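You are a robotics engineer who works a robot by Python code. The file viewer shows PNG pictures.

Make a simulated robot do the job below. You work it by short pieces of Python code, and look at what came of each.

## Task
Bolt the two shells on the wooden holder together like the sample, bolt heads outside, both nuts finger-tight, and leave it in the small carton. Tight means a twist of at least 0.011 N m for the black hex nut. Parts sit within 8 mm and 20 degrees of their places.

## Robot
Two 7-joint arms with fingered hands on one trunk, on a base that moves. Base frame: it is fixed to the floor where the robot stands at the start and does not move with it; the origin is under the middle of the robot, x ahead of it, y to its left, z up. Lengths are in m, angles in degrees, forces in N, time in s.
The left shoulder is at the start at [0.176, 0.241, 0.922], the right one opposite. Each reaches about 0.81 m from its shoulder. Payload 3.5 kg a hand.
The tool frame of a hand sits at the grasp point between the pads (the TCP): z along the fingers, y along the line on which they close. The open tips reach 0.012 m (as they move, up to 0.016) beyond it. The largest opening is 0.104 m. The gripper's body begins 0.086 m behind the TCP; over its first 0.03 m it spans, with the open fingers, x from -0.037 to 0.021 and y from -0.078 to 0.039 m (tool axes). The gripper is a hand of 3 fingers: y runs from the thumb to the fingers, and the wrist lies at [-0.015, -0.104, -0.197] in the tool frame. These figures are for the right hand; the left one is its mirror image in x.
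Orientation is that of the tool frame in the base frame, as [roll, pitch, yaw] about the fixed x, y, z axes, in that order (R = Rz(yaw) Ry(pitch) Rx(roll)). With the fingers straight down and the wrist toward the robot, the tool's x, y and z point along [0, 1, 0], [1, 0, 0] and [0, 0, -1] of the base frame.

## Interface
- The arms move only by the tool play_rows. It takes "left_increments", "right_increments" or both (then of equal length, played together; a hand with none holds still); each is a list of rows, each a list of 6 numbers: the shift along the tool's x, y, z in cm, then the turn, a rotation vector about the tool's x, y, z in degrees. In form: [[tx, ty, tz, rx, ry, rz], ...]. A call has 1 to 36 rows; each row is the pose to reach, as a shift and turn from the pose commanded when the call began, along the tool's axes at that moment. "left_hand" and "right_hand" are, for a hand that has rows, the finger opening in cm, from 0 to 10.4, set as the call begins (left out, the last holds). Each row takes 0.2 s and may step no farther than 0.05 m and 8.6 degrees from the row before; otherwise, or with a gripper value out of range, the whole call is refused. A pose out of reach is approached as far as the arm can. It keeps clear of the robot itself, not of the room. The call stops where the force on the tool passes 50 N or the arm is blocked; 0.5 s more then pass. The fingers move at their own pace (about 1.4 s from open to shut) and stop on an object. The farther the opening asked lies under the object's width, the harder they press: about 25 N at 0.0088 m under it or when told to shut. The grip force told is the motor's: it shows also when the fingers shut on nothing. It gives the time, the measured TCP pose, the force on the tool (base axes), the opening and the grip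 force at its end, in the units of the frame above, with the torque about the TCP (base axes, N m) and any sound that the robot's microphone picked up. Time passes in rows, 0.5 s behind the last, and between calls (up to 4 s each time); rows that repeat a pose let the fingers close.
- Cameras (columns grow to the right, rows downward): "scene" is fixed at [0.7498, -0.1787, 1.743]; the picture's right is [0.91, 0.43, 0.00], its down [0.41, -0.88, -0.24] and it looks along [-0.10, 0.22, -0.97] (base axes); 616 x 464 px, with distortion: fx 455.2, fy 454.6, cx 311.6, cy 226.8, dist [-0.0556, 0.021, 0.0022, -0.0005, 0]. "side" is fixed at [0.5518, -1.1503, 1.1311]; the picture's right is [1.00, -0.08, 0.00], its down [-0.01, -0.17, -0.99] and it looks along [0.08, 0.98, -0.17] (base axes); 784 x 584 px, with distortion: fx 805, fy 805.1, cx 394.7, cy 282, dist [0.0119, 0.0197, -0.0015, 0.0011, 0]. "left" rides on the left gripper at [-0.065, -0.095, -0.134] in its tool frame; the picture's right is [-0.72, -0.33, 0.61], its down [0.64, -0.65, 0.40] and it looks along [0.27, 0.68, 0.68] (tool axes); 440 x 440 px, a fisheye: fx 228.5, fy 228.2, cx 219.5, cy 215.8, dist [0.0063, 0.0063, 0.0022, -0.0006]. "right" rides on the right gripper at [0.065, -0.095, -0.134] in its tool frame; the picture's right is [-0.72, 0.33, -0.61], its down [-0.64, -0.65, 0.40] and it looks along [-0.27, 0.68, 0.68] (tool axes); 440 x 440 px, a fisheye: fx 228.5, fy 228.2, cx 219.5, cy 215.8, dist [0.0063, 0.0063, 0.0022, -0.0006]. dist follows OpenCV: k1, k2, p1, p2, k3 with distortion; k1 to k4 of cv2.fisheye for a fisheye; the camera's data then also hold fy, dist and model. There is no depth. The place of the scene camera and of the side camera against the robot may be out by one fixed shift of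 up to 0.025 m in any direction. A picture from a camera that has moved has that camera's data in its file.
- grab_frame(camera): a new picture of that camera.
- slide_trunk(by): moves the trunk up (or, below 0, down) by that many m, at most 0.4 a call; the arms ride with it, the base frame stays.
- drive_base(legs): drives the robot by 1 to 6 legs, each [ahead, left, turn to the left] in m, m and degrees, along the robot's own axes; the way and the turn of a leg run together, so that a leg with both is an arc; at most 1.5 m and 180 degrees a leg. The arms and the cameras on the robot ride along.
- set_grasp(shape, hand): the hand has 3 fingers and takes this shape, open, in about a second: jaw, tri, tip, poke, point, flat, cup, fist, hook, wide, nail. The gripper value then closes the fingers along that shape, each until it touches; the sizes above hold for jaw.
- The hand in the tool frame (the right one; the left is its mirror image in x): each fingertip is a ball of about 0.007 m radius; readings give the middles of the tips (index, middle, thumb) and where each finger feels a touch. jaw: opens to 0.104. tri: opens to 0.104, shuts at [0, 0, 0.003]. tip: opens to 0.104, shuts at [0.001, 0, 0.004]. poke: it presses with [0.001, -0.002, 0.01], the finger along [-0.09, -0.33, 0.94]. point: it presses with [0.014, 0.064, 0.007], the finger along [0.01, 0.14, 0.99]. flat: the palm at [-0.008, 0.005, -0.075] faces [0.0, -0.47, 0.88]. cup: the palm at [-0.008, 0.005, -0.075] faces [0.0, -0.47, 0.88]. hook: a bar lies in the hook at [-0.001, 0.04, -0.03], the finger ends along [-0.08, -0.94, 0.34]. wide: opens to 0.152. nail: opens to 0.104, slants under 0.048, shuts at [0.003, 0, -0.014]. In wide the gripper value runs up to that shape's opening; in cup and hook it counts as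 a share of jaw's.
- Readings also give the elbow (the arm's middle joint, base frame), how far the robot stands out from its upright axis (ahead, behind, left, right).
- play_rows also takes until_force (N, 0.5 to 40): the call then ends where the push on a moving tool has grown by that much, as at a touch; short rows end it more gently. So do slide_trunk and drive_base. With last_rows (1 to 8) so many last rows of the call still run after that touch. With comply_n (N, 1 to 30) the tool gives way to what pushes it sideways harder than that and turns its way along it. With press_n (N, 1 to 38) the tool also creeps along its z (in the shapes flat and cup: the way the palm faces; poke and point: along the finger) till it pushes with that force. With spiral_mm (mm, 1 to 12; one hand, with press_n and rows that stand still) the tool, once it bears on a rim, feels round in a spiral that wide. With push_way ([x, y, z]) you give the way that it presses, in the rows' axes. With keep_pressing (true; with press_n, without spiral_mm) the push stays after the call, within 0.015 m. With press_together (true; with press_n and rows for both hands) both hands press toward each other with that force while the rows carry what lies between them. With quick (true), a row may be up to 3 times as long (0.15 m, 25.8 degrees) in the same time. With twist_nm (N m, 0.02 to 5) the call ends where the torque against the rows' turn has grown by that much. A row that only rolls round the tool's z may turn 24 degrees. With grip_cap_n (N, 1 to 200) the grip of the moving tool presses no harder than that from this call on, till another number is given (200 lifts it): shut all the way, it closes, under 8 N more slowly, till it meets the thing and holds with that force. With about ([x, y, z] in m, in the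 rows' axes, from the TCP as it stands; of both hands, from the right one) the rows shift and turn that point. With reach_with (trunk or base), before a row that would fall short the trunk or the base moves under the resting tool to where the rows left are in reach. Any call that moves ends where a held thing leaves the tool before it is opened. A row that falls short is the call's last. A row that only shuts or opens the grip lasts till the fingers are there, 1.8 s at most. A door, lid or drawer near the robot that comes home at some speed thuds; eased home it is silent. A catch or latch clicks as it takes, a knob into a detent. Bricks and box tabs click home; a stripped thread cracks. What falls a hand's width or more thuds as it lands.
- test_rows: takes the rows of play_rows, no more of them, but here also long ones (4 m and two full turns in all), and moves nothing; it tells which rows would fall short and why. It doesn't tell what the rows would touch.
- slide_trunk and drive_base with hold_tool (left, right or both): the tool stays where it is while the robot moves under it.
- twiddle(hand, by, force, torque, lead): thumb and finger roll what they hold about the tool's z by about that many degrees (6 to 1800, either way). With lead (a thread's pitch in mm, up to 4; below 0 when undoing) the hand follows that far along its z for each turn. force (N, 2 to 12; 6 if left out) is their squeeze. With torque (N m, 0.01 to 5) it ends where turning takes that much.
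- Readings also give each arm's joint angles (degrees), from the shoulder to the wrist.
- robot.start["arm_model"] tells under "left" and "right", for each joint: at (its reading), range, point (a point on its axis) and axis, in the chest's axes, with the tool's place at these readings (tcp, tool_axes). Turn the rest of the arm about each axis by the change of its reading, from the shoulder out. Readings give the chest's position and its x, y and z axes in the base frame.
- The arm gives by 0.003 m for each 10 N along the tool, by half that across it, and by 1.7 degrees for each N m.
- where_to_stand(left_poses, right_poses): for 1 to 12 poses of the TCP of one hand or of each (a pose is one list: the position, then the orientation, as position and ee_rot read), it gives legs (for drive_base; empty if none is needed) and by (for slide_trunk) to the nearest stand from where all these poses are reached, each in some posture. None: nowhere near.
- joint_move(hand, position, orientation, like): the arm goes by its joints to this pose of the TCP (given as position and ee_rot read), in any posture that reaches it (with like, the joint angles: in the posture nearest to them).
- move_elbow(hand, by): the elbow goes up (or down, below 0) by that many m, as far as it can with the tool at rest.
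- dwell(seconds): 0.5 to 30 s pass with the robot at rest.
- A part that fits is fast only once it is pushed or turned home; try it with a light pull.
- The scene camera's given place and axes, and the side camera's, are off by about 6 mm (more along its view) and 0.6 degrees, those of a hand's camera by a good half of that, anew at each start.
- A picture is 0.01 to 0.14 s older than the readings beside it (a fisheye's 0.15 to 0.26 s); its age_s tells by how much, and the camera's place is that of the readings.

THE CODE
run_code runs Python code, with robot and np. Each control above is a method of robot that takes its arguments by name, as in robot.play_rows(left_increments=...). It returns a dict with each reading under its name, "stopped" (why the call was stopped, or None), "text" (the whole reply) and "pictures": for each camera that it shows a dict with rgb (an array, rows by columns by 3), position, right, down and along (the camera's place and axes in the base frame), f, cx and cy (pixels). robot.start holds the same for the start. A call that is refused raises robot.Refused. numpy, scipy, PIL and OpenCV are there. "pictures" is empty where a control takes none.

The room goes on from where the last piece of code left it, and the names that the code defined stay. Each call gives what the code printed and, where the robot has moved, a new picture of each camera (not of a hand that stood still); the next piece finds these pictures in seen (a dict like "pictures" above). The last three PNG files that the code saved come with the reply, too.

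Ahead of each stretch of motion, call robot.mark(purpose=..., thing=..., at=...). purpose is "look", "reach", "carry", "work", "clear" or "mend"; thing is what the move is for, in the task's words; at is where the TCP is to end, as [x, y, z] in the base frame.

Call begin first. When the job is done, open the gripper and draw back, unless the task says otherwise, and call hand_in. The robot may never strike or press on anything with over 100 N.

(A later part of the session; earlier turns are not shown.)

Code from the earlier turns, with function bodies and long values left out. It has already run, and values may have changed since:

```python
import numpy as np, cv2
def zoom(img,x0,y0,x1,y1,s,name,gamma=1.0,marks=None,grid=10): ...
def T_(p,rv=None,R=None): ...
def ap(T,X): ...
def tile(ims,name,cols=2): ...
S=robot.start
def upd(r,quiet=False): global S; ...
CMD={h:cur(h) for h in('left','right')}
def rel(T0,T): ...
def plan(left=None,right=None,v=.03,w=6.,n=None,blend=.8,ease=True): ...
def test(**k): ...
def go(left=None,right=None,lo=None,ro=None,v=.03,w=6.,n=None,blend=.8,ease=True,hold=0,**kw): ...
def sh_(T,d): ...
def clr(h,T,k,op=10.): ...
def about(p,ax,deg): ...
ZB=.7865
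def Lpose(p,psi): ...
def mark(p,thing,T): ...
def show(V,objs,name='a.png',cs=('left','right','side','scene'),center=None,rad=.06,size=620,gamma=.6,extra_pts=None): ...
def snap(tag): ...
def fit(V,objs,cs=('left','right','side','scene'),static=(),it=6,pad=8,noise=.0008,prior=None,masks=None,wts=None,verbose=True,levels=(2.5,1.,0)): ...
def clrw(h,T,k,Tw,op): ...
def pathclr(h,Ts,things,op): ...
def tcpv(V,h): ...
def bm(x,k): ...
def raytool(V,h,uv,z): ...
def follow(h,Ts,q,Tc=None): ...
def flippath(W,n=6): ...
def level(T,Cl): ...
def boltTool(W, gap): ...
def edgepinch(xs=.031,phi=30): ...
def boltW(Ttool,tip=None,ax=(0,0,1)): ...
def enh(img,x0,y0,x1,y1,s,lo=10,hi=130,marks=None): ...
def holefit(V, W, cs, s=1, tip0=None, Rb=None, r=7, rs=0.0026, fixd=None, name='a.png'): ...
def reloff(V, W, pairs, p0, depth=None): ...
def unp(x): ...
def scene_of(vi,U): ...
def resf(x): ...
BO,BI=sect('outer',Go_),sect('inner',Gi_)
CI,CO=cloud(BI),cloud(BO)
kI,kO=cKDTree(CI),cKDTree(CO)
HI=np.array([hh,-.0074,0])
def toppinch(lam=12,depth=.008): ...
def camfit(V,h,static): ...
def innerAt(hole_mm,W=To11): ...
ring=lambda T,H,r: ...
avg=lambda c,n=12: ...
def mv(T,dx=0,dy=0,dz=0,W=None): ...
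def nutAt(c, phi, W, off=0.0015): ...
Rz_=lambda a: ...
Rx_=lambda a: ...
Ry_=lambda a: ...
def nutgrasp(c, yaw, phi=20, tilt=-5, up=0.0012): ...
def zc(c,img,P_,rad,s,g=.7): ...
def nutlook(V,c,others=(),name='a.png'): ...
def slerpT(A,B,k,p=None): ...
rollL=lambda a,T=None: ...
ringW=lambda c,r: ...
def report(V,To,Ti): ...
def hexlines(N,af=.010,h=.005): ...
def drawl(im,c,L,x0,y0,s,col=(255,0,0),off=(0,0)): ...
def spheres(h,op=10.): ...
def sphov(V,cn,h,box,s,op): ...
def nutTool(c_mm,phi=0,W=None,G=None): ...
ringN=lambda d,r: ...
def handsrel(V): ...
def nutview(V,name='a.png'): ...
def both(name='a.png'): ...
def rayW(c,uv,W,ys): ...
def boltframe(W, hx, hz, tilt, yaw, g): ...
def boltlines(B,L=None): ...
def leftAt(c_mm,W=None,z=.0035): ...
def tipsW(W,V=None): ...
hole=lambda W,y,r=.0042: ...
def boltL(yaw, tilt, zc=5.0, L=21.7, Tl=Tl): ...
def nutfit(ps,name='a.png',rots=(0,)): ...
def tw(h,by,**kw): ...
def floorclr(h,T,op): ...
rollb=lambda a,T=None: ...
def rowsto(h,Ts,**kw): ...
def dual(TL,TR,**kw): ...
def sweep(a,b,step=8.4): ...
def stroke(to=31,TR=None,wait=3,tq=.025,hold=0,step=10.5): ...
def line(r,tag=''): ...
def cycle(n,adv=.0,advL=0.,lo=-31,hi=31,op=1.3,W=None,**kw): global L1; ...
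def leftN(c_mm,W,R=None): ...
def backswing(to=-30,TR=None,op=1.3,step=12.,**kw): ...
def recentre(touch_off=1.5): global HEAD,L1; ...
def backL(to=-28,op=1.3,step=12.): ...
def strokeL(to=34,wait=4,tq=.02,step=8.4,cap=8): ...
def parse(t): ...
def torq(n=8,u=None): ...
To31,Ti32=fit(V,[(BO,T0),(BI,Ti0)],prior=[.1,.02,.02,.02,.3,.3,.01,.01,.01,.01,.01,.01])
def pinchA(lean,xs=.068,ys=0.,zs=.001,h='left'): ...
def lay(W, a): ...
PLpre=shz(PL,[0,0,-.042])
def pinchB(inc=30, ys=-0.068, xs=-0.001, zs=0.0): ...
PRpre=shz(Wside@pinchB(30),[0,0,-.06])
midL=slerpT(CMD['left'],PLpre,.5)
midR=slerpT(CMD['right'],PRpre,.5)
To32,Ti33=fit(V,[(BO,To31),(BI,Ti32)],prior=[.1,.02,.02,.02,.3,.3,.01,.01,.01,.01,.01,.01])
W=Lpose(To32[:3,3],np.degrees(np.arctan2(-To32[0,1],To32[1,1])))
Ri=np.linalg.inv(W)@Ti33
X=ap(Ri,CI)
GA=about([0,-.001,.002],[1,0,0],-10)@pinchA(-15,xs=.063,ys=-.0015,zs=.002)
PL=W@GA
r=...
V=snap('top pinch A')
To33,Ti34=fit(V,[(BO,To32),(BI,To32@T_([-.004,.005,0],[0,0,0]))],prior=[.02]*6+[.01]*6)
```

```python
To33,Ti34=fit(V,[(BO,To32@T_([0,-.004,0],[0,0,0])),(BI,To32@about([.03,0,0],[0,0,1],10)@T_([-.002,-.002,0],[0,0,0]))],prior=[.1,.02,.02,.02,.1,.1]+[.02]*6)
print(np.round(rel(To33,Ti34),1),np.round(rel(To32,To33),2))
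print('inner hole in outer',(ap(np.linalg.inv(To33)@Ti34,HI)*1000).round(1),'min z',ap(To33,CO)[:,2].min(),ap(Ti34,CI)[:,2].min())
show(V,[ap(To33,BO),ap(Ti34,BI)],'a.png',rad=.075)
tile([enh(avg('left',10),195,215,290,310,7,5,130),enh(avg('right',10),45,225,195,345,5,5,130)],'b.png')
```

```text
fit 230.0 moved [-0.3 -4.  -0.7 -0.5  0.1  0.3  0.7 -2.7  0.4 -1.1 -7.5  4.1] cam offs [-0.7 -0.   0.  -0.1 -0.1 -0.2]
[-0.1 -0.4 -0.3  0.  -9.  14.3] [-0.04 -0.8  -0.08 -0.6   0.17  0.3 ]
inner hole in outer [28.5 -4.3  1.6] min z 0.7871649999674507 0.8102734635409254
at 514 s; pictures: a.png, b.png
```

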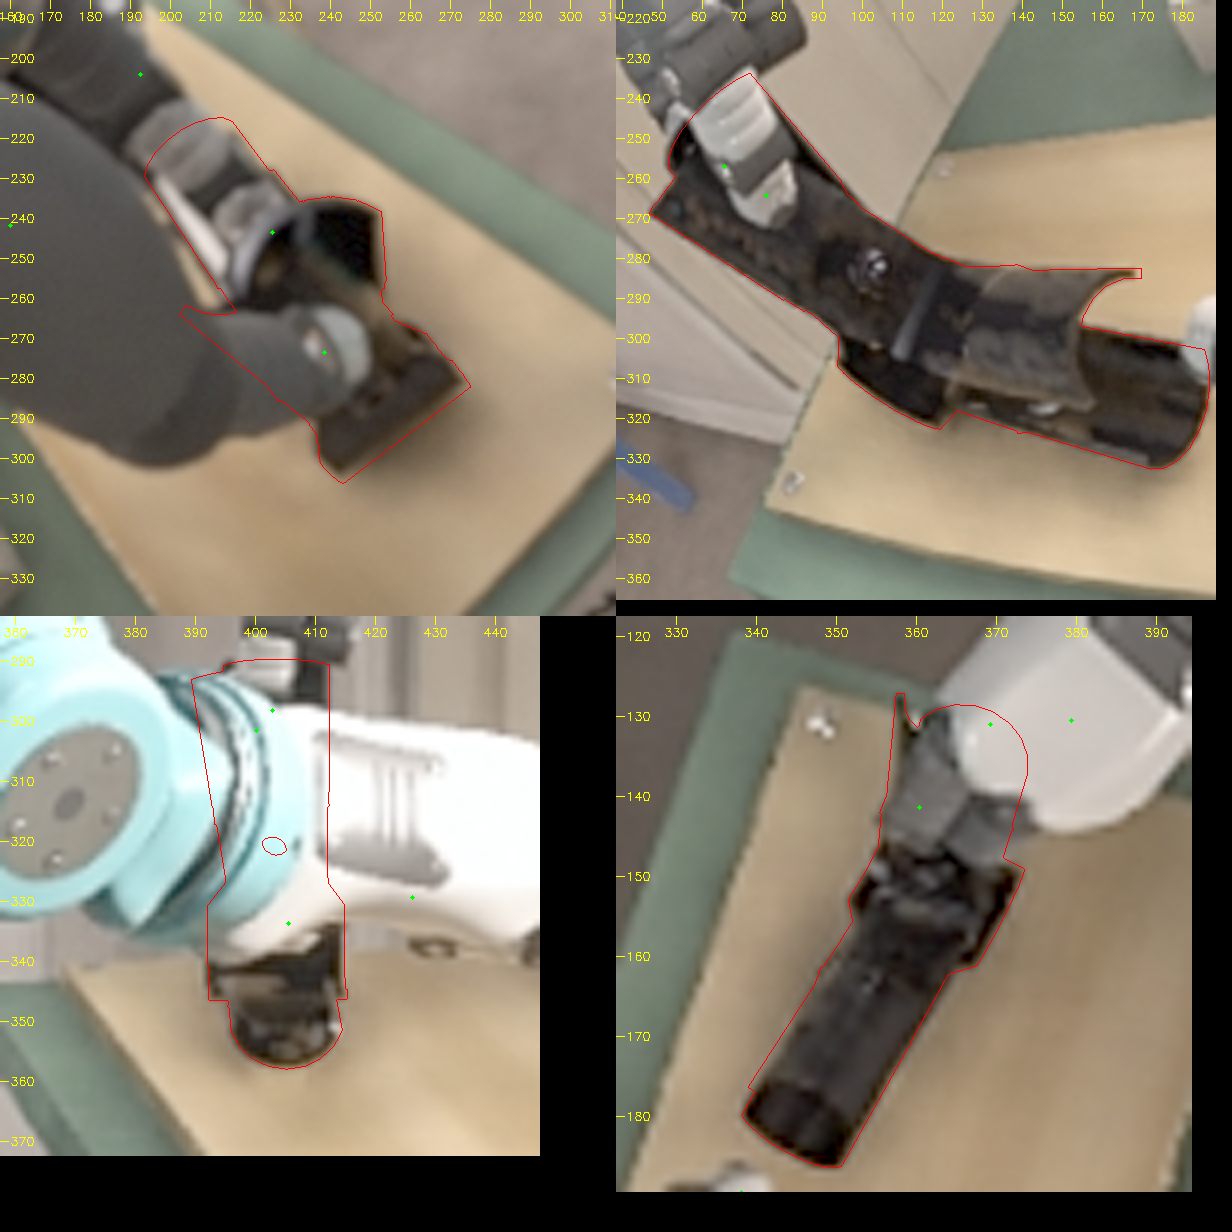

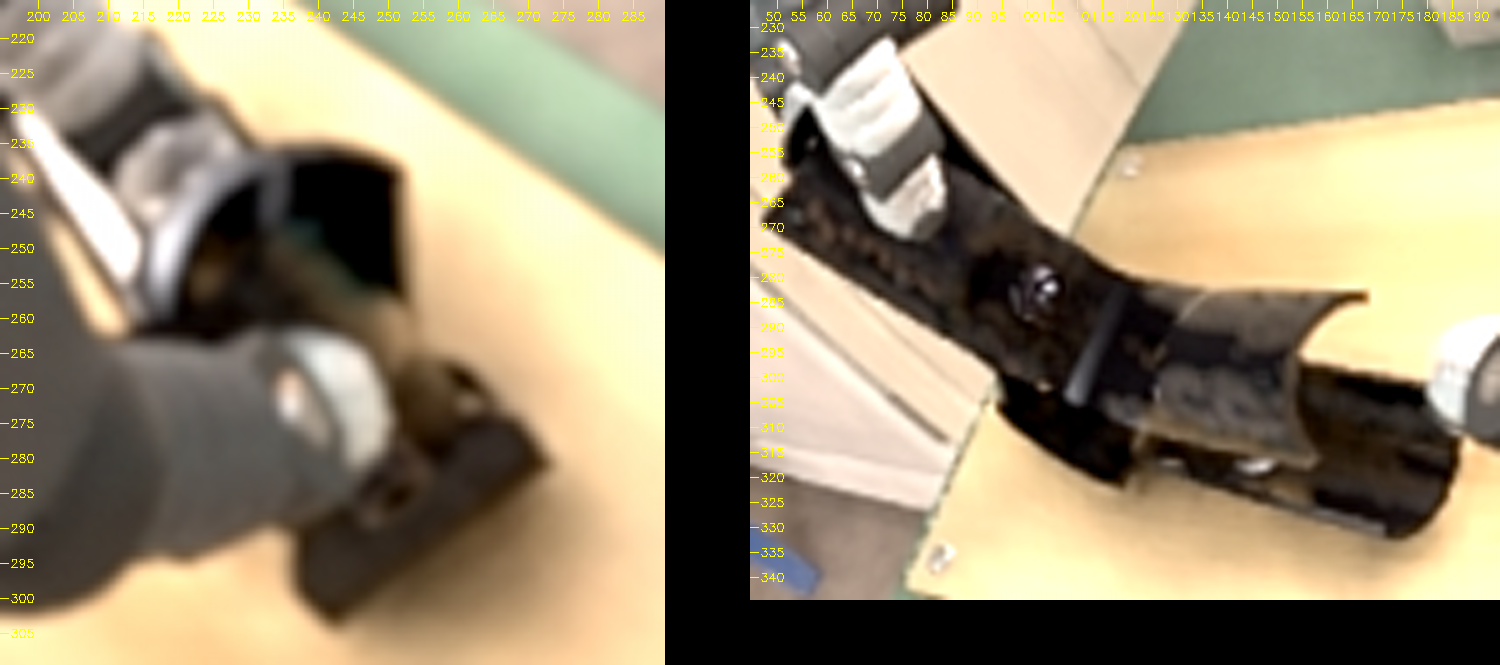

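```python
Wn=Lpose(To33[:3,3],np.degrees(np.arctan2(-To33[0,1],To33[1,1])))
G=np.linalg.inv(Wn)@CMD['left']
W2=Lpose([.734,.220,Wn[2,3]],-5.)
PV=[-.0162,0,.020]
def tipW(a,up=0):return sh_(W2@about(PV,[0,1,0],-a),[0,0,up])
def handlag(a,lag,up=0):return tipW(a,up)@G@about([0,0,.003],[0,1,0],lag)
# sign of lag: keep the hand more upright
print((handlag(85,17))[:3,2].round(2),(handlag(85,-17))[:3,2].round(2))
sg=1 if handlag(85,17)[2,2]<handlag(85,-17)[2,2] else -1
wp=[sh_(CMD['left'],[.004,0,.006]),handlag(8,0,.005)]+[handlag(a,sg*l,u) for a,l,u in[(20,0,.002),(35,0,.001),(50,2,.001),(65,7,.001),(78,13,.001),(86,17,.001)]]
o=test(left=wp,v=.016,w=5)
Pn=plan(left=wp,v=.016,w=5)
print([int(x[2]) for x in follow('left',Pn['left'],S['left_joint angles'])])
print([round(float(clr('left',T,kO,21)[1]-ZB)*1000) for T in Pn['left']])
print(wp[-1][:3,3],tipW(90).round(3),ap(tipW(86)@np.linalg.inv(Wn)@Ti34,CI)[:,2].min())
print('right vs parts',[clrw('right',CMD['right'],kO,tipW(a),54) for a in(0,30,60,90)],[clrw('right',CMD['right'],kI,tipW(a)@np.linalg.inv(Wn)@Ti34,54) for a in(0,30,60,90)])
```

```text
[ 0.99 -0.09 -0.05] [ 0.8   0.02 -0.59]
20 every row is in reach
left fingertips at the last pose, as now bent (base frame): [[0.633, 0.22, 0.807], [0.59, 0.233, 0.854], [0.635, 0.249, 0.813]]
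[24, 28, 30, 31, 33, 36, 40, 34, 29, 23, 18, 14, 9, 6, 3, 1, 0, 0, 1, 1]
[861839, 863554, 864814, 864869, 864746, 863807, 862226, 860423, 858271, 856007, 853432, 849937, 845906, 840995, 834464, 826642, 817063, 808777, 802949, 799908]
[0.63379214 0.23500155 0.81266763] [[-0.996  0.087 -0.     0.698]
 [ 0.087  0.996  0.     0.223]
 [ 0.     0.    -1.     0.807]
 [ 0.     0.     0.     1.   ]] 0.7891788997008004
right vs parts [45.2, 36.4, 37.9, 42.7] [31.6, 36.2, 33.9, 32.4]
at 516 s; pictures: scene, side
```

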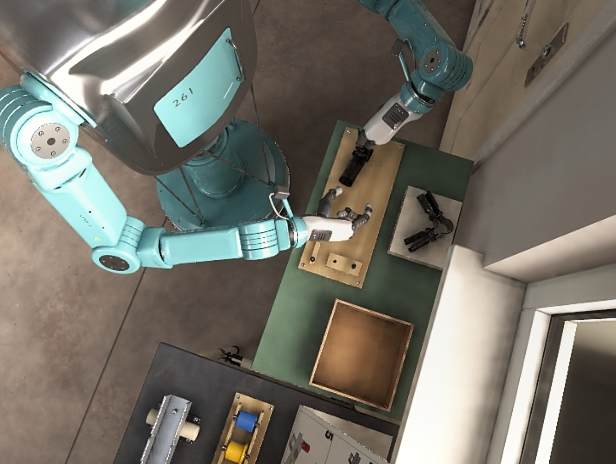

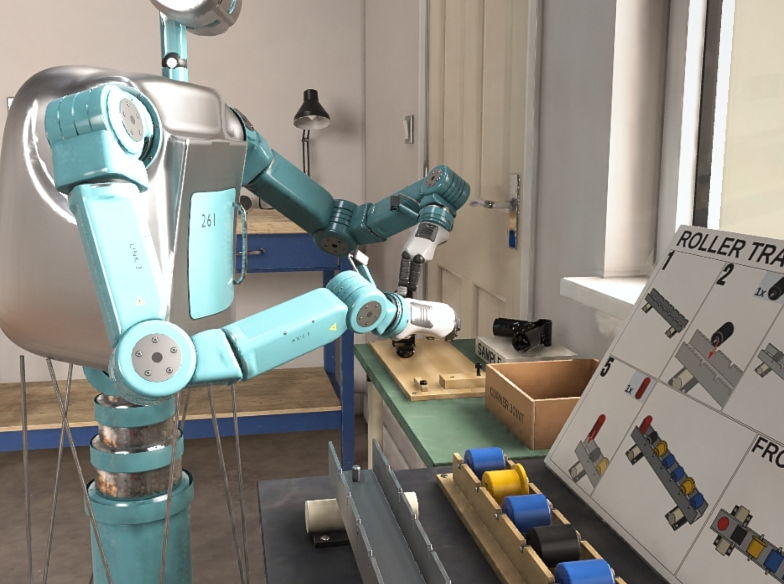

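```python
mark('carry','the bolted shells, laid on their side to turn them over',wp[-1])
r=go(left=wp,v=.014,w=4.5,hold=1);line(r)
V=snap('on side')
Tg=tipW(88)
To34,Ti35=fit(V,[(BO,Tg),(BI,Tg@np.linalg.inv(Wn)@Ti34)],prior=[.01]*12)
print(np.round(rel(To34,Ti35),1),np.round(rel(tipW(90),To34),2))
print('inner hole in outer',(ap(np.linalg.inv(To34)@Ti35,HI)*1000).round(1),'min z',ap(To34,CO)[:,2].min(),ap(Ti35,CI)[:,2].min())
show(V,[ap(To34,BO),ap(Ti35,BI)],'a.png',rad=.075)
```

```text
t 520.4
  + left_touch : [[-0.0004, 0.0022, 0.0009], None, [-0.0016, -0.0042, 0.0057]]
  + left joints allow a turn about the tool's z of : [180.0, -70.0]
left pos [0.6325, 0.2338, 0.8126] rot [-164.3, -52.9, -18.3] F [-0.7, -0.2, -0.1] M [0.03, -0.01, 0.02] open 0.0083 grip 4.6 
   tips [[-0.0009, 0.0071, 0.0033], [0.0091, -0.0026, -0.0574], [-0.0003, -0.0071, 0.0017]] q [1.0, 48.1, -37.5, 142.3, 1.9, -50.5, -40.9] err(tool mm,deg) [-0.6  1.3 -1.   0.  -0.   0. ]
 520.4 FL [-0.7, -0.2, -0.1] FR [0.4, 0.1, -0.3] g 4.6 0.0 L [[0, 2, 1], None, [-2, -4, 6]] R None
on side 86 left cam-cmd [-0.3 -1.6  0.5] read-cmd [-1.3 -1.2 -0.1] rot [ 0.1 -0.1  0.1]
on side 86 right cam-cmd [-1.8 -0.9  2.2] read-cmd [-1.4 -1.5  2.2] rot [-0.1  0.3 -0.1]
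Traceback (most recent call last):
  File "code215", line 5, in <module>
    To34,Ti35=fit(V,[(BO,Tg),(BI,Tg@np.linalg.inv(Wn)@Ti34)],prior=[.01]*12)
              ~~~^^^^^^^^^^^^^^^^^^^^^^^^^^^^^^^^^^^^^^^^^^^^^^^^^^^^^^^^^^^
  File "code28", line 28, in fit
    x,r=gn(f,x,np.ones(len(x))*(.4+.4*lv),it)
        ~~^^^^^^^^^^^^^^^^^^^^^^^^^^^^^^^^^^^
  File "code7", line 26, in gn
    r=f(x)
  File "code28", line 24, in f
    d=(render(cam(x,cn),M,b,3 if lv else 6,sg[cn])-A)*W
                                           ~~^^^^
TypeError: 'int' object is not subscriptable
at 520 s; pictures: scene, left, side
```

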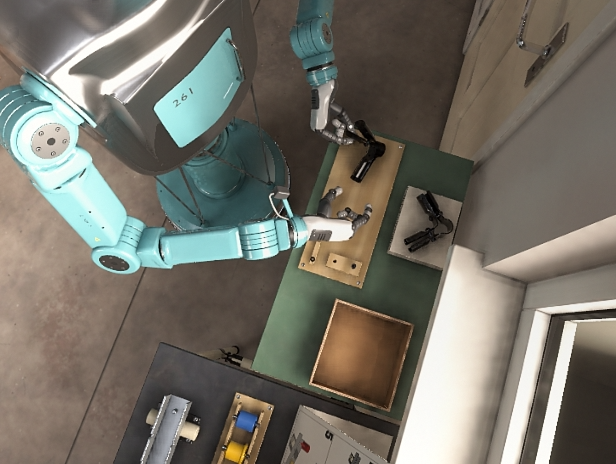

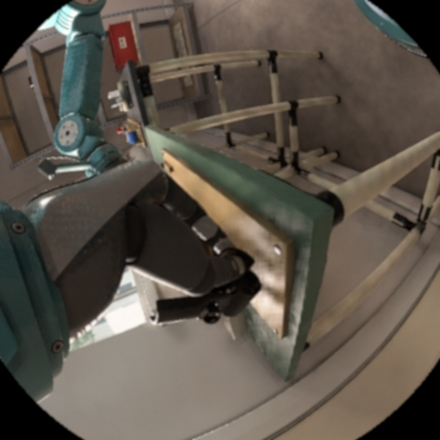

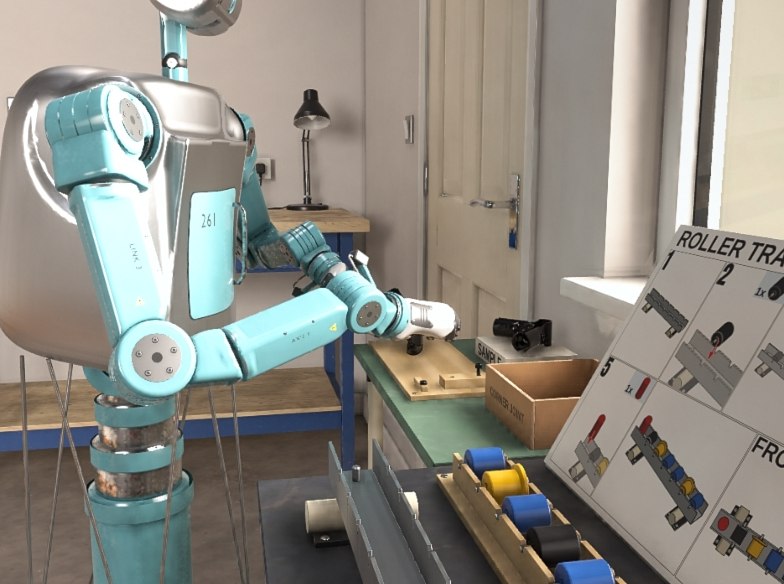

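```python
import linecache,re
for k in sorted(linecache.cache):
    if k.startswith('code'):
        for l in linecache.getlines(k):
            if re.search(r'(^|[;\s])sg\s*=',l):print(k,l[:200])
tile([zoom(avg('scene',6),320,105,410,195,7,None,.55),zoom(avg('side',6),375,300,455,380,8,None,.55),zoom(avg('left',6),140,210,300,370,4,None,.55),zoom(avg('right',6),40,200,220,380,3.5,None,.55)],'a.png',2)
print(upd(robot.dwell(seconds=.5),True)['text'])
```

```text
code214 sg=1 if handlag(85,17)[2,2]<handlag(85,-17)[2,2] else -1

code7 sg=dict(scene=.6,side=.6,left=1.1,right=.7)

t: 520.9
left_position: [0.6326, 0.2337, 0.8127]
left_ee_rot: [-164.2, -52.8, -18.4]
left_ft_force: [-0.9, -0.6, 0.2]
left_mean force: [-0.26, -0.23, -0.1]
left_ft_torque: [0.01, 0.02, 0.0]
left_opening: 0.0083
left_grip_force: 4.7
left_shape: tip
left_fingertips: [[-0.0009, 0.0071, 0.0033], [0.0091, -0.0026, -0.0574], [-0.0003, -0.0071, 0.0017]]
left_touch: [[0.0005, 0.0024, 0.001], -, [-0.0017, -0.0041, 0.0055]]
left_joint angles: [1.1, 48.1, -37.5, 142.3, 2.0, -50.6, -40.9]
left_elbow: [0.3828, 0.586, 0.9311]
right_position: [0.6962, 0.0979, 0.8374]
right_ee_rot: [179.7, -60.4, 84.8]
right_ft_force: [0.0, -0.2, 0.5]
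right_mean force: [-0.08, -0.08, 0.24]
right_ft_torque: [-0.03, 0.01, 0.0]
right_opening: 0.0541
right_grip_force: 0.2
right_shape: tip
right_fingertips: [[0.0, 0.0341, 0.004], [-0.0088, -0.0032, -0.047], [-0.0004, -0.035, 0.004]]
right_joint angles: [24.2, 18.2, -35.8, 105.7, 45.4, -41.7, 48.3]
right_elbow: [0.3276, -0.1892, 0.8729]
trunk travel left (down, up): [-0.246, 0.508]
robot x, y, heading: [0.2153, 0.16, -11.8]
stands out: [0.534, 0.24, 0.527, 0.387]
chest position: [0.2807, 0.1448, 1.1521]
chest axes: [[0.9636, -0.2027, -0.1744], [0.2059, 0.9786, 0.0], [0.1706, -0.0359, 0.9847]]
at 521 s; pictures: scene, side, a.png
```

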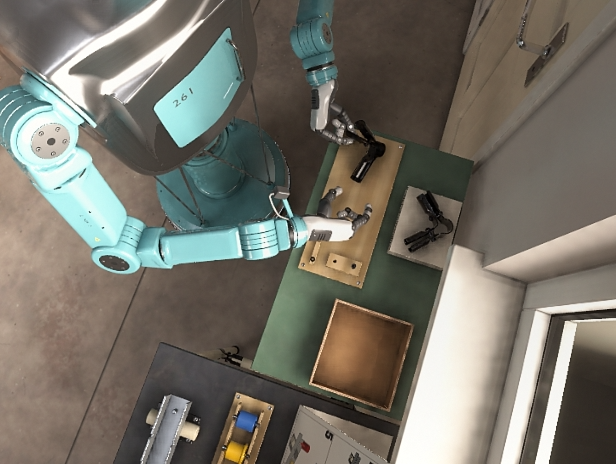

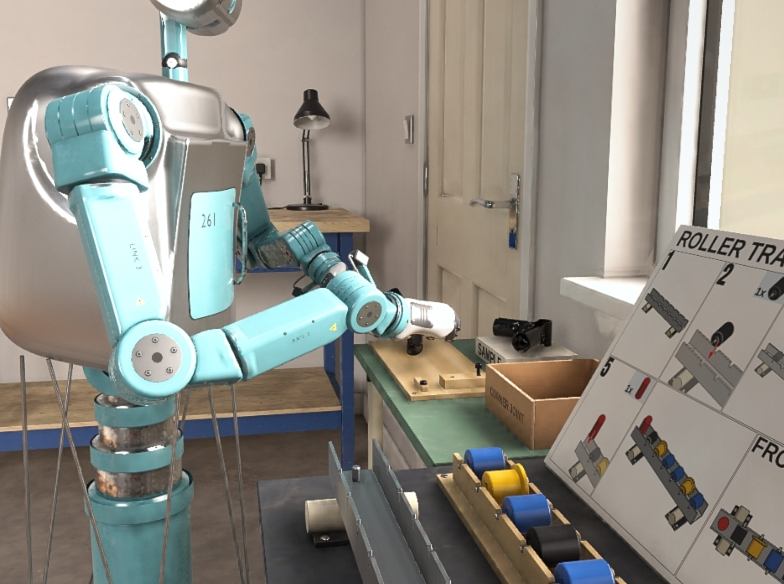

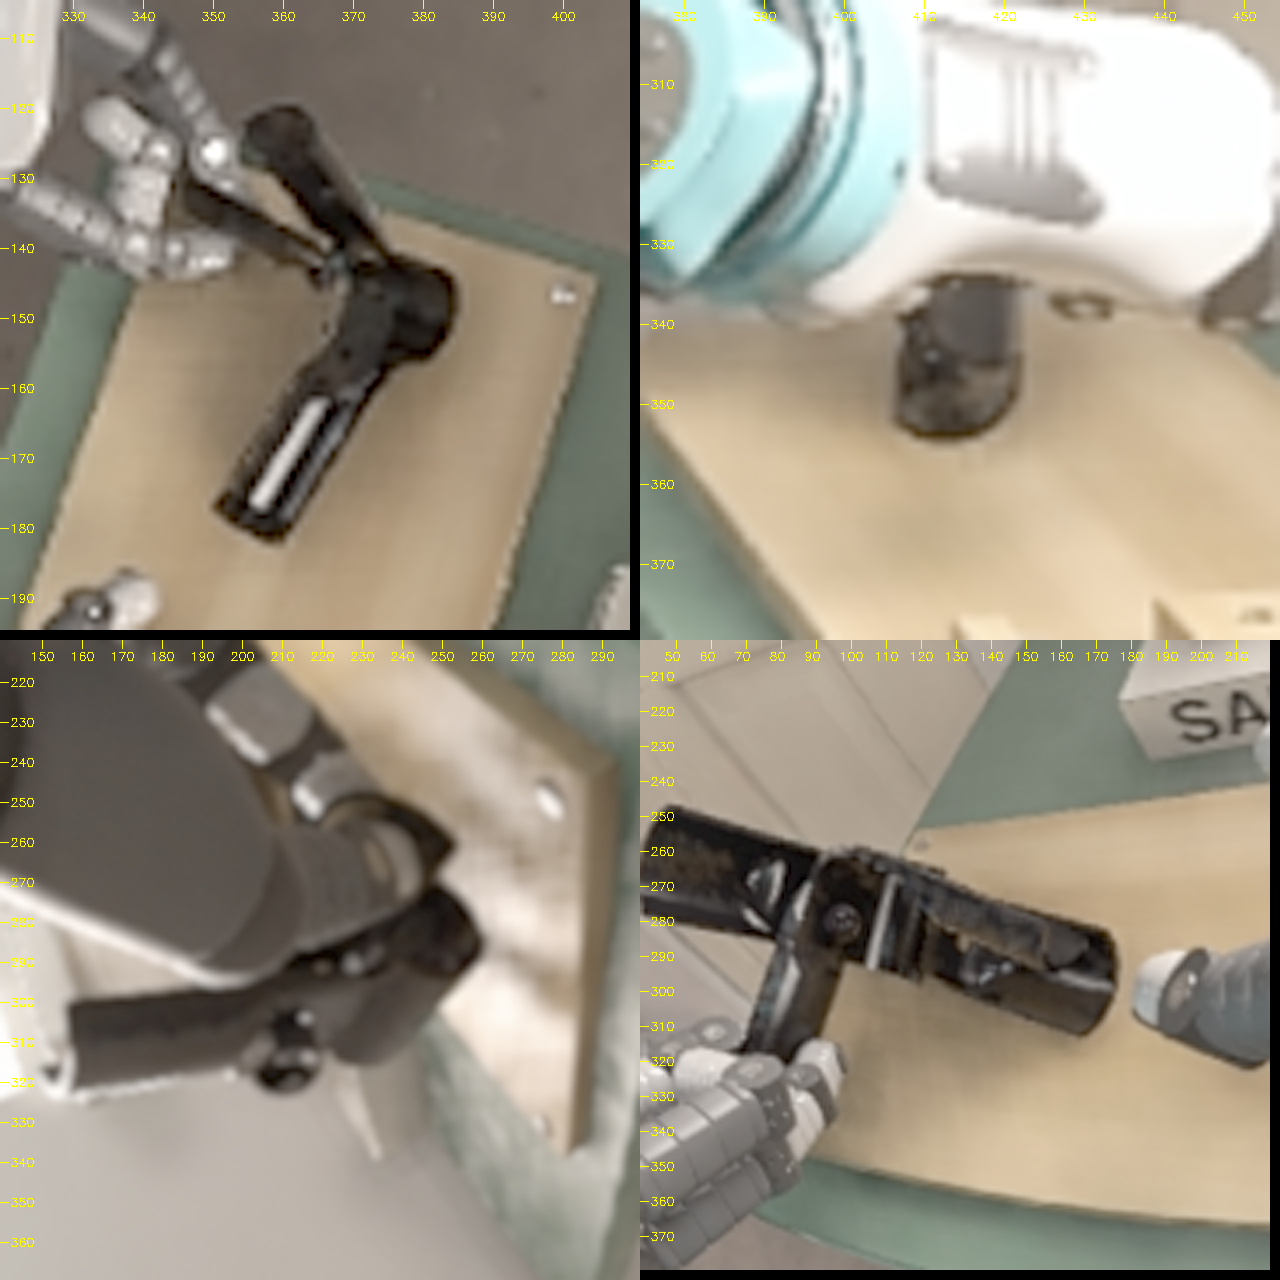

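```python
sg=dict(scene=.6,side=.6,left=1.1,right=.7)
V=snap('outer swung')
Tig=tipW(75)@np.linalg.inv(Wn)@Ti34@about([.03,0,0],[0,0,1],-14)
Tig=Lpose([.7,.222,.812],-8)@about([0,0,0],[0,1,0],-88)
Tog=Tig@about([.0287,0,0],[0,1,0],55)
res=[]
for a in(45,60):
    Tog=Tig@about([.0287,0,0],[0,1,0],a)
    To34,Ti35=fit(V,[(BO,Tog),(BI,Tig)],prior=[.005]*12,levels=(4,2.5,1.,0))
    res.append((To34,Ti35))
    print(np.round(rel(To34,Ti35),1));print(To34.round(3));print(Ti35.round(3))
    print('inner hole in outer',(ap(np.linalg.inv(To34)@Ti35,HI)*1000).round(1),'min z',ap(To34,CO)[:,2].min(),ap(Ti35,CI)[:,2].min())
show(V,[ap(To34,BO),ap(Ti35,BI)],'a.png',rad=.085)
```

```text
outer swung 87 left cam-cmd [-0.3 -1.7  0.7] read-cmd [-1.2 -1.3  0. ] rot [ 0.1 -0.1  0.1]
outer swung 87 right cam-cmd [-1.8 -0.9  2.2] read-cmd [-1.4 -1.5  2.1] rot [-0.1  0.3 -0.1]
fit 308.6 moved [ 17.1   7.  -11.8  -2.2  10.3  -4.8   0.1  13.1 -12.  -21.6 -19.1   0.7] cam offs [-0.4  0.1 -0.8 -0.1 -0.6 -0.4]
[  1.9   0.3  -2.6 -18.3 -78.4  -8.5]
[[-0.525  0.116 -0.843  0.687]
 [-0.027  0.988  0.153  0.232]
 [ 0.85   0.103 -0.516  0.812]
 [ 0.     0.     0.     1.   ]]
[[-0.919  0.075  0.387  0.699]
 [ 0.224  0.907  0.356  0.231]
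 [-0.325  0.413 -0.851  0.842]
 [ 0.     0.     0.     1.   ]]
inner hole in outer [22.5 -1.3  3.4] min z 0.7879365543852898 0.7939202011292672
fit 308.1 moved [ 20.3   7.  -11.4  -1.6  -2.8  -5.1   0.1  13.5 -12.  -21.4 -19.    0.4] cam offs [-0.4  0.  -0.7 -0.2 -0.5 -0.4]
[  1.9   0.4  -2.5 -17.8 -78.3  -8.8]
[[-0.526  0.117 -0.843  0.687]
 [-0.027  0.988  0.154  0.232]
 [ 0.85   0.104 -0.516  0.813]
 [ 0.     0.     0.     1.   ]]
[[-0.92   0.069  0.385  0.699]
 [ 0.216  0.91   0.354  0.232]
 [-0.326  0.409 -0.852  0.842]
 [ 0.     0.     0.     1.   ]]
inner hole in outer [22.3 -0.9  3.5] min z 0.788050441519828 0.7942001447876138
at 521 s; pictures: a.png
```

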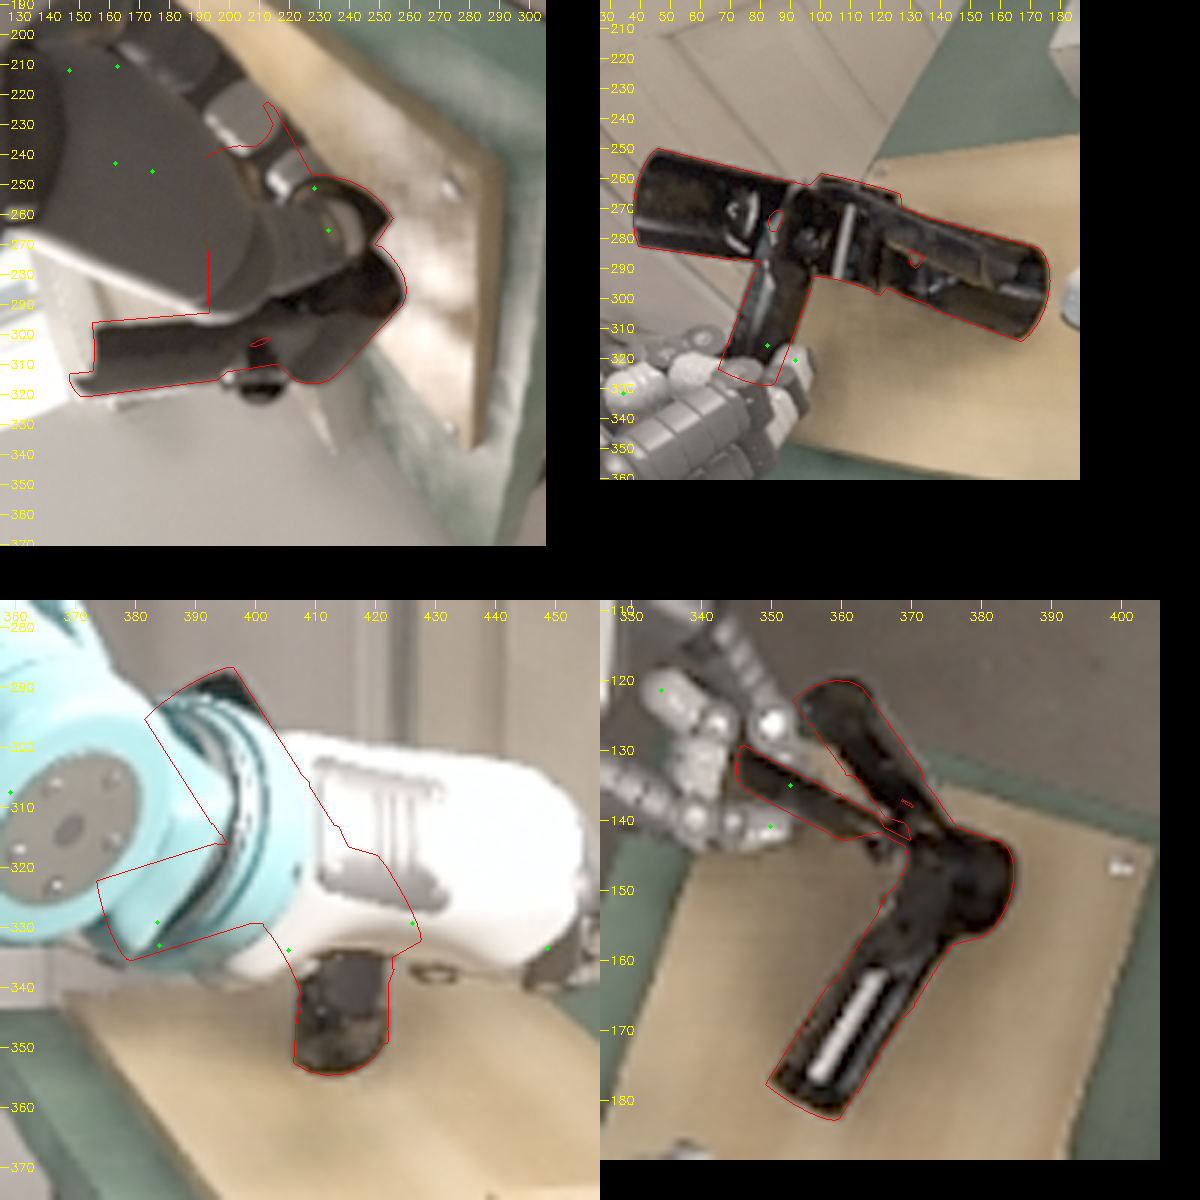

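```python
tipsW(Ti35,V)
Tt=np.linalg.inv(Ti35)@tcpv(V,'left');print('tool in inner',Tt.round(3))
print('touch',(ap(Tt,np.array([S['left_touch'][0],S['left_touch'][2]]))*1000).round(1))
print('CoM O',(CO.mean(0)*1000).round(1),'CoM I',(CI.mean(0)*1000).round(1),len(CO),len(CI))
X=ap(np.linalg.inv(To34)@Ti35,CI);d=kO.query(X)[0]
for k in np.argsort(d)[:400:40]:print((X[k]*1000).round(1),(CI[k]*1000).round(1),round(d[k]*1000,1))
import matplotlib;matplotlib.use('Agg');import matplotlib.pyplot as plt
def plot3(objs,name='a.png',hands=(),lim=None):
    fig,ax=plt.subplots(1,3,figsize=(15,5.5))
    for a,(i,j) in zip(ax,[(0,2),(1,2),(0,1)]):
        for P,c in zip(objs,'brgm'):a.plot(P[::5,i],P[::5,j],c+',')
        for h,T,op in hands:
            s=spheres(h,op);X=ap(T,s[:,:3])
            for x,r_ in zip(X,s[:,3]):a.add_patch(plt.Circle((x[i],x[j]),r_,fill=False,lw=.3))
        if j==2:a.axhline(ZB,c='k',lw=.5)
        a.set_aspect('equal');a.set_xlabel('xyz'[i]);a.set_ylabel('xyz'[j]);m=np.concatenate(objs).mean(0);a.set_xlim(m[i]-.09,m[i]+.09);a.set_ylim(m[j]-.09,m[j]+.09)
    plt.tight_layout();plt.savefig(name);plt.close()
plot3([ap(To34,CO),ap(Ti35,CI)],hands=[('left',tcpv(V,'left'),-.5)])
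```

```text
left tips [[69.0, -22.6, 1.7], [70.4, -8.4, 3.6]] TCP [ 70.6 -15.    0.3]
right tips [[-55.1, -121.9, -29.4], [9.8, -121.2, -53.3]] TCP [ -24.2 -123.8  -44.3]
tool in inner [[-0.83  -0.069 -0.554  0.071]
 [ 0.191 -0.968 -0.166 -0.015]
 [-0.525 -0.243  0.816  0.   ]
 [ 0.     0.     0.     1.   ]]
touch [[ 69.4 -17.4   0.3]
 [ 69.2 -12.2   6.7]]
CoM O [ 11.8 -11.8   0. ] CoM I [ 29.5 -29.5  -0. ] 33116 23796
[ -7.  -39.5 -12.4] [  4.5 -50.3  13. ] 0.0
[-14.2 -66.1  -7.7] [  5.7 -78.3  12.4] 0.2
[-11.5 -52.9  -7.7] [  7.2 -65.   13.9] 0.3
[-12.3 -55.6  -7.4] [  7.2 -67.8  13.9] 0.3
[ -8.  -44.2 -11.2] [  5.1 -55.2  12.7] 0.4
[-14.  -64.1  -8.5] [  5.1 -76.2  12.7] 0.4
[-10.8 -56.2  -8.5] [  6.3 -67.8  12.1] 0.5
[ -7.3 -33.5 -12.5] [  4.8 -44.8  15.1] 0.5
[-14.5 -64.3  -5.7] [  7.8 -76.9  13.6] 0.6
[ -9.7 -45.6  -9.3] [  6.6 -57.3  14.2] 0.7
Traceback (most recent call last):
  File "code218", line 7, in <module>
    import matplotlib;matplotlib.use('Agg');import matplotlib.pyplot as plt
    ^^^^^^^^^^^^^^^^^
ModuleNotFoundError: No module named 'matplotlib'
at 521 s; pictures: none, as the robot has not moved
```

```python
def plot3(objs,name='a.png',hands=(),rad=.09,px=480,ctr=None):
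    ims=[];m=np.concatenate(objs).mean(0) if ctr is None else np.array(ctr);s_=px/2/rad
    for (i,j,k,sgn) in[(0,2,1,-1),(1,2,0,1),(0,1,2,1)]:
        im=np.full((px,px,3),255,np.uint8);uv=lambda X:np.c_[px/2+(X[:,i]-m[i])*s_,px/2-(X[:,j]-m[j])*s_].astype(int)
        P=np.concatenate(objs);col=np.concatenate([np.tile(c,(len(o),1)) for o,c in zip(objs,[(40,80,255),(255,60,40),(0,160,0),(160,0,160)])]).astype(float)
        dep=P[:,k]*sgn;o=np.argsort(dep);col*=(.35+.65*(dep-dep.min())/np.ptp(dep))[:,None];u=uv(P)[o];ok=(u>=0).all(1)&(u<px-1).all(1)
        for dx,dy in((1,1),(0,1),(1,0),(0,0)):im[u[ok,1]+dy,u[ok,0]+dx]=col[o][ok]
        for h,T,op in hands:
            s=spheres(h,op);X=ap(T,s[:,:3])
            for x,r_ in zip(uv(X),s[:,3]):cv2.circle(im,(int(x[0]),int(x[1])),int(r_*s_),(0,150,0),1)
        if j==2:y=int(px/2-(ZB-m[2])*s_);cv2.line(im,(0,y),(px,y),(0,0,0),1)
        else:cv2.polylines(im,[uv(np.array([(0.608,0.2645,0),(0.7465,0.282,0),(0.790,-0.054,0),(0.651,-0.071,0)])).astype(np.int32)],True,(0,0,0),1)
        cv2.putText(im,'xyz'[i]+'-'+'xyz'[j],(5,15),0,.5,(0,0,0),1);ims.append(im)
    if name:tile(ims,name,3)
    return ims
plot3([ap(To34,CO),ap(Ti35,CI)],hands=[('left',tcpv(V,'left'),-.5)])
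ims=plot3([CO,CI],None,rad=.06);tile(ims,'b.png',3)
```

```text
at 521 s; pictures: a.png, b.png
```

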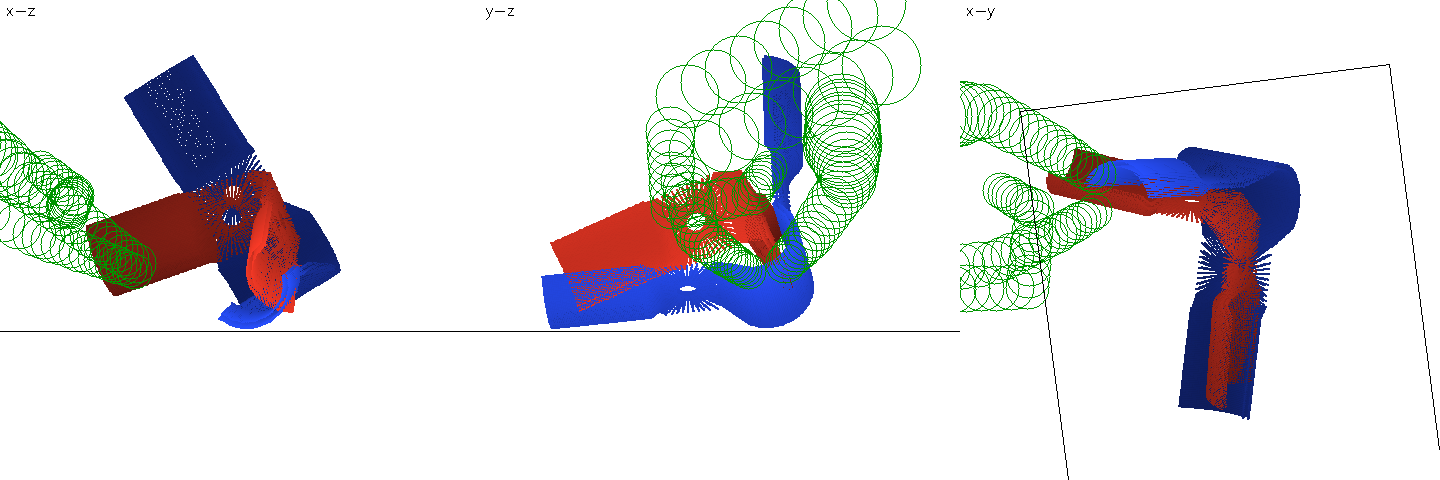

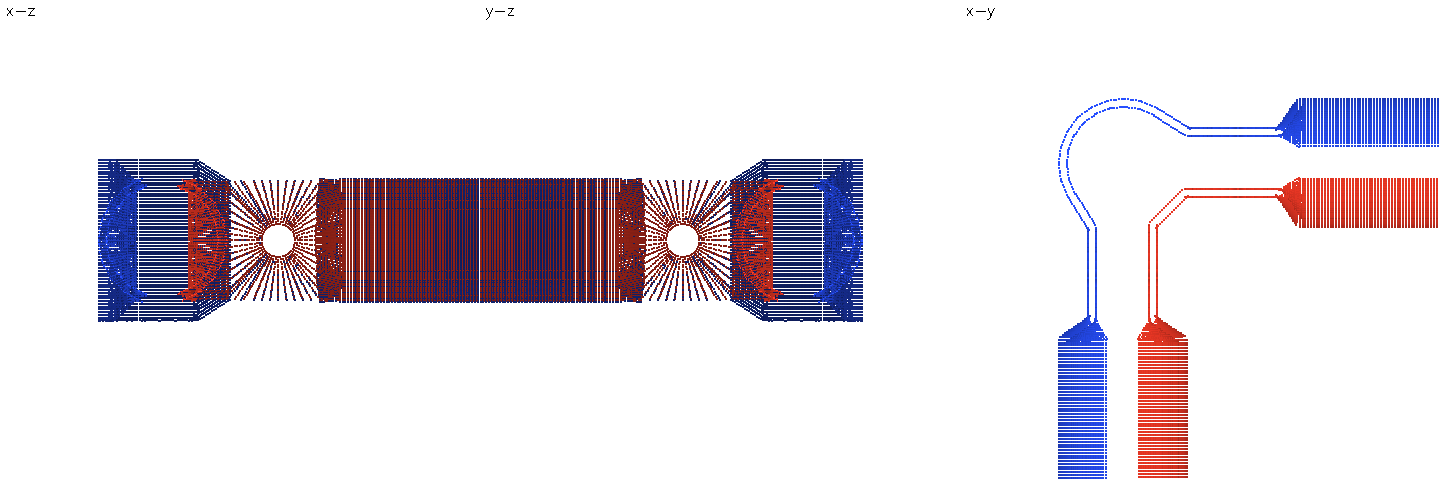

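```python
GI=np.linalg.inv(Ti35)@CMD['left']
Pw=ap(To34,PV);ax_=To34[:3,1].copy();ax_[2]=0;ax_/=np.linalg.norm(ax_);print(Pw,ax_)
def outer_at(a):
    T=about(Pw,ax_,-(a-31))@To34;T[2,3]+=ZB+.001-ap(T,CO[::5])[:,2].min();return T
def inner_at(To_,slope,gap=.001):
    best_=min(np.arange(-100,30,.5),key=lambda b:abs(np.degrees(np.arcsin((To_@about([.0287,0,0],[0,1,0],b))[2,0]))-slope))
    return To_@about([.0287,0,0],[0,1,0],best_)@T_([0,gap,0],[0,0,0]),best_
for a in(31,45,60,68,75,82):
    To_=outer_at(a)
    for sl in(-19,-10):
        Ti_,b=inner_at(To_,sl);H=Ti_@GI
        print(a,sl,'rel',b,'TCP',H[:3,3].round(4),'thumb-outer',clrw('left',H,kO,To_,-.5),'inner minz',round((ap(Ti_,CI)[:,2].min()-ZB)*1000,1),'shell gap',round(kO.query(ap(np.linalg.inv(To_)@Ti_,CI[::3]))[0].min()*1000,1),'rot',np.round(rel(CMD['left'],H)[3:]))
```

```text
[0.67849779 0.23554526 0.78847832] [0.11721634 0.9931064  0.        ]
31 -19 rel -78.0 TCP [0.6319 0.2251 0.8204] thumb-outer 21.2 inner minz 18.0 shell gap 7.2 rot [-12.  -1. -13.]
31 -10 rel -69.0 TCP [0.63   0.2247 0.8267] thumb-outer 17.8 inner minz 25.4 shell gap 7.4 rot [-12. -10. -14.]
45 -19 rel -64.0 TCP [0.6206 0.2254 0.8171] thumb-outer 14.0 inner minz 14.6 shell gap 7.4 rot [-11.  -1. -14.]
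45 -10 rel -54.5 TCP [0.6186 0.2249 0.8237] thumb-outer 7.9 inner minz 22.4 shell gap 7.4 rot [-11. -11. -15.]
60 -19 rel -48.5 TCP [0.6095 0.2255 0.8114] thumb-outer 6.0 inner minz 8.8 shell gap 7.4 rot [-11.  -2. -16.]
60 -10 rel -39.5 TCP [0.6077 0.2251 0.8176] thumb-outer 4.8 inner minz 16.3 shell gap 7.4 rot [-10. -11. -16.]
68 -19 rel -40.5 TCP [0.6045 0.2255 0.8071] thumb-outer 5.6 inner minz 4.5 shell gap 7.4 rot [-10.  -2. -17.]
68 -10 rel -31.5 TCP [0.6027 0.2251 0.8133] thumb-outer -1.8 inner minz 11.9 shell gap 7.4 rot [-10. -11. -17.]
75 -19 rel -33.5 TCP [0.6006 0.2255 0.8028] thumb-outer -0.2 inner minz 0.1 shell gap 7.4 rot [-10.  -2. -17.]
75 -10 rel -24.5 TCP [0.5988 0.2251 0.809 ] thumb-outer -7.3 inner minz 7.5 shell gap 8.1 rot [-10. -11. -18.]
82 -19 rel -26.5 TCP [0.5972 0.2254 0.7981] thumb-outer -5.7 inner minz -4.7 shell gap 7.6 rot [-10.  -2. -18.]
82 -10 rel -17.5 TCP [0.5954 0.2251 0.8044] thumb-outer -6.9 inner minz 2.8 shell gap 8.4 rot [-10. -11. -19.]
at 521 s; pictures: none, as the robot has not moved
```

```python
wp=[inner_at(outer_at(a),sl)[0]@GI for a,sl in[(40,-19),(55,-17),(69,-15)]]
mark('mend','the outer shell that slid out of the pinch, eased onto its side',wp[-1])
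r=go(left=wp,v=.006,w=3,hold=1);line(r)
V=snap('eased')
Tog=outer_at(69);Tig=inner_at(Tog,-15)[0]
To35,Ti36=fit(V,[(BO,Tog),(BI,Tig)],prior=[.005]*12,levels=(4,2.5,1.,0))
def state(To_,Ti_):
    print('rel',np.round(rel(To_,Ti_),1));print('O',To_[:3].round(3).tolist());print('I',Ti_[:3].round(3).tolist())
    print('inner hole in outer',(ap(np.linalg.inv(To_)@Ti_,HI)*1000).round(1),'min z',((ap(To_,CO)[:,2].min()-ZB)*1000).round(1),((ap(Ti_,CI)[:,2].min()-ZB)*1000).round(1))
state(To35,Ti36)
show(V,[ap(To35,BO),ap(Ti36,BI)],'a.png',rad=.085)
plot3([ap(To35,CO),ap(Ti36,CI)],'b.png',hands=[('left',tcpv(V,'left'),-.5)]);
```

```text
t 523.8
  + left_touch : [[-0.0011, 0.0024, 0.0032], None, [-0.0028, -0.0025, 0.0042]]
  + left joints allow a turn about the tool's z of : [160.0, -70.0]
left pos [0.602, 0.224, 0.8086] rot [164.9, -47.5, 8.4] F [0.0, 0.6, 0.1] M [0.0, 0.01, 0.04] open 0.0039 grip 4.8 
   tips [[-0.0017, 0.0068, 0.0043], [0.0091, -0.0026, -0.0574], [-0.0009, -0.0076, 0.0022]] q [-14.1, 48.9, -28.3, 140.6, 2.1, -28.5, -29.5] err(tool mm,deg) [-1.2  1.3 -0.1 -0.   0.2 -0. ]
 523.8 FL [0.0, 0.6, 0.1] FR [-0.4, 0.0, 0.0] g 4.8 0.0 L [[-1, 2, 3], None, [-3, -2, 4]] R None
eased 88 left cam-cmd [-1.  -1.1 -0.9] read-cmd [-1.  -1.3 -0.6] rot [-0.1  0.1 -0.1]
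eased 88 right cam-cmd [-1.7 -0.9  2.2] read-cmd [-1.4 -1.5  2.1] rot [-0.1  0.3 -0.1]
fit 715.4 moved [ -1.5  -1.5   2.2   1.   -3.1  -4.9   0.2  -1.5   7.2 -17.9  -9.3  -0.7] cam offs [ 0.2 -0.  -0.1 -0.7 -0.1 -1.7]
rel [  0.9  -0.1  -2.2 -18.7 -43.3  -1. ]
O [[-0.956, -0.046, -0.29, 0.67], [-0.071, 0.994, 0.078, 0.234], [0.284, 0.095, -0.954, 0.81]]
I [[-0.899, -0.087, 0.43, 0.668], [0.101, 0.913, 0.396, 0.23], [-0.427, 0.399, -0.811, 0.834]]
inner hole in outer [28.9 -5.6 -0.7] min z -0.3 -1.9
at 524 s; pictures: scene, left, side, a.png, b.png
```

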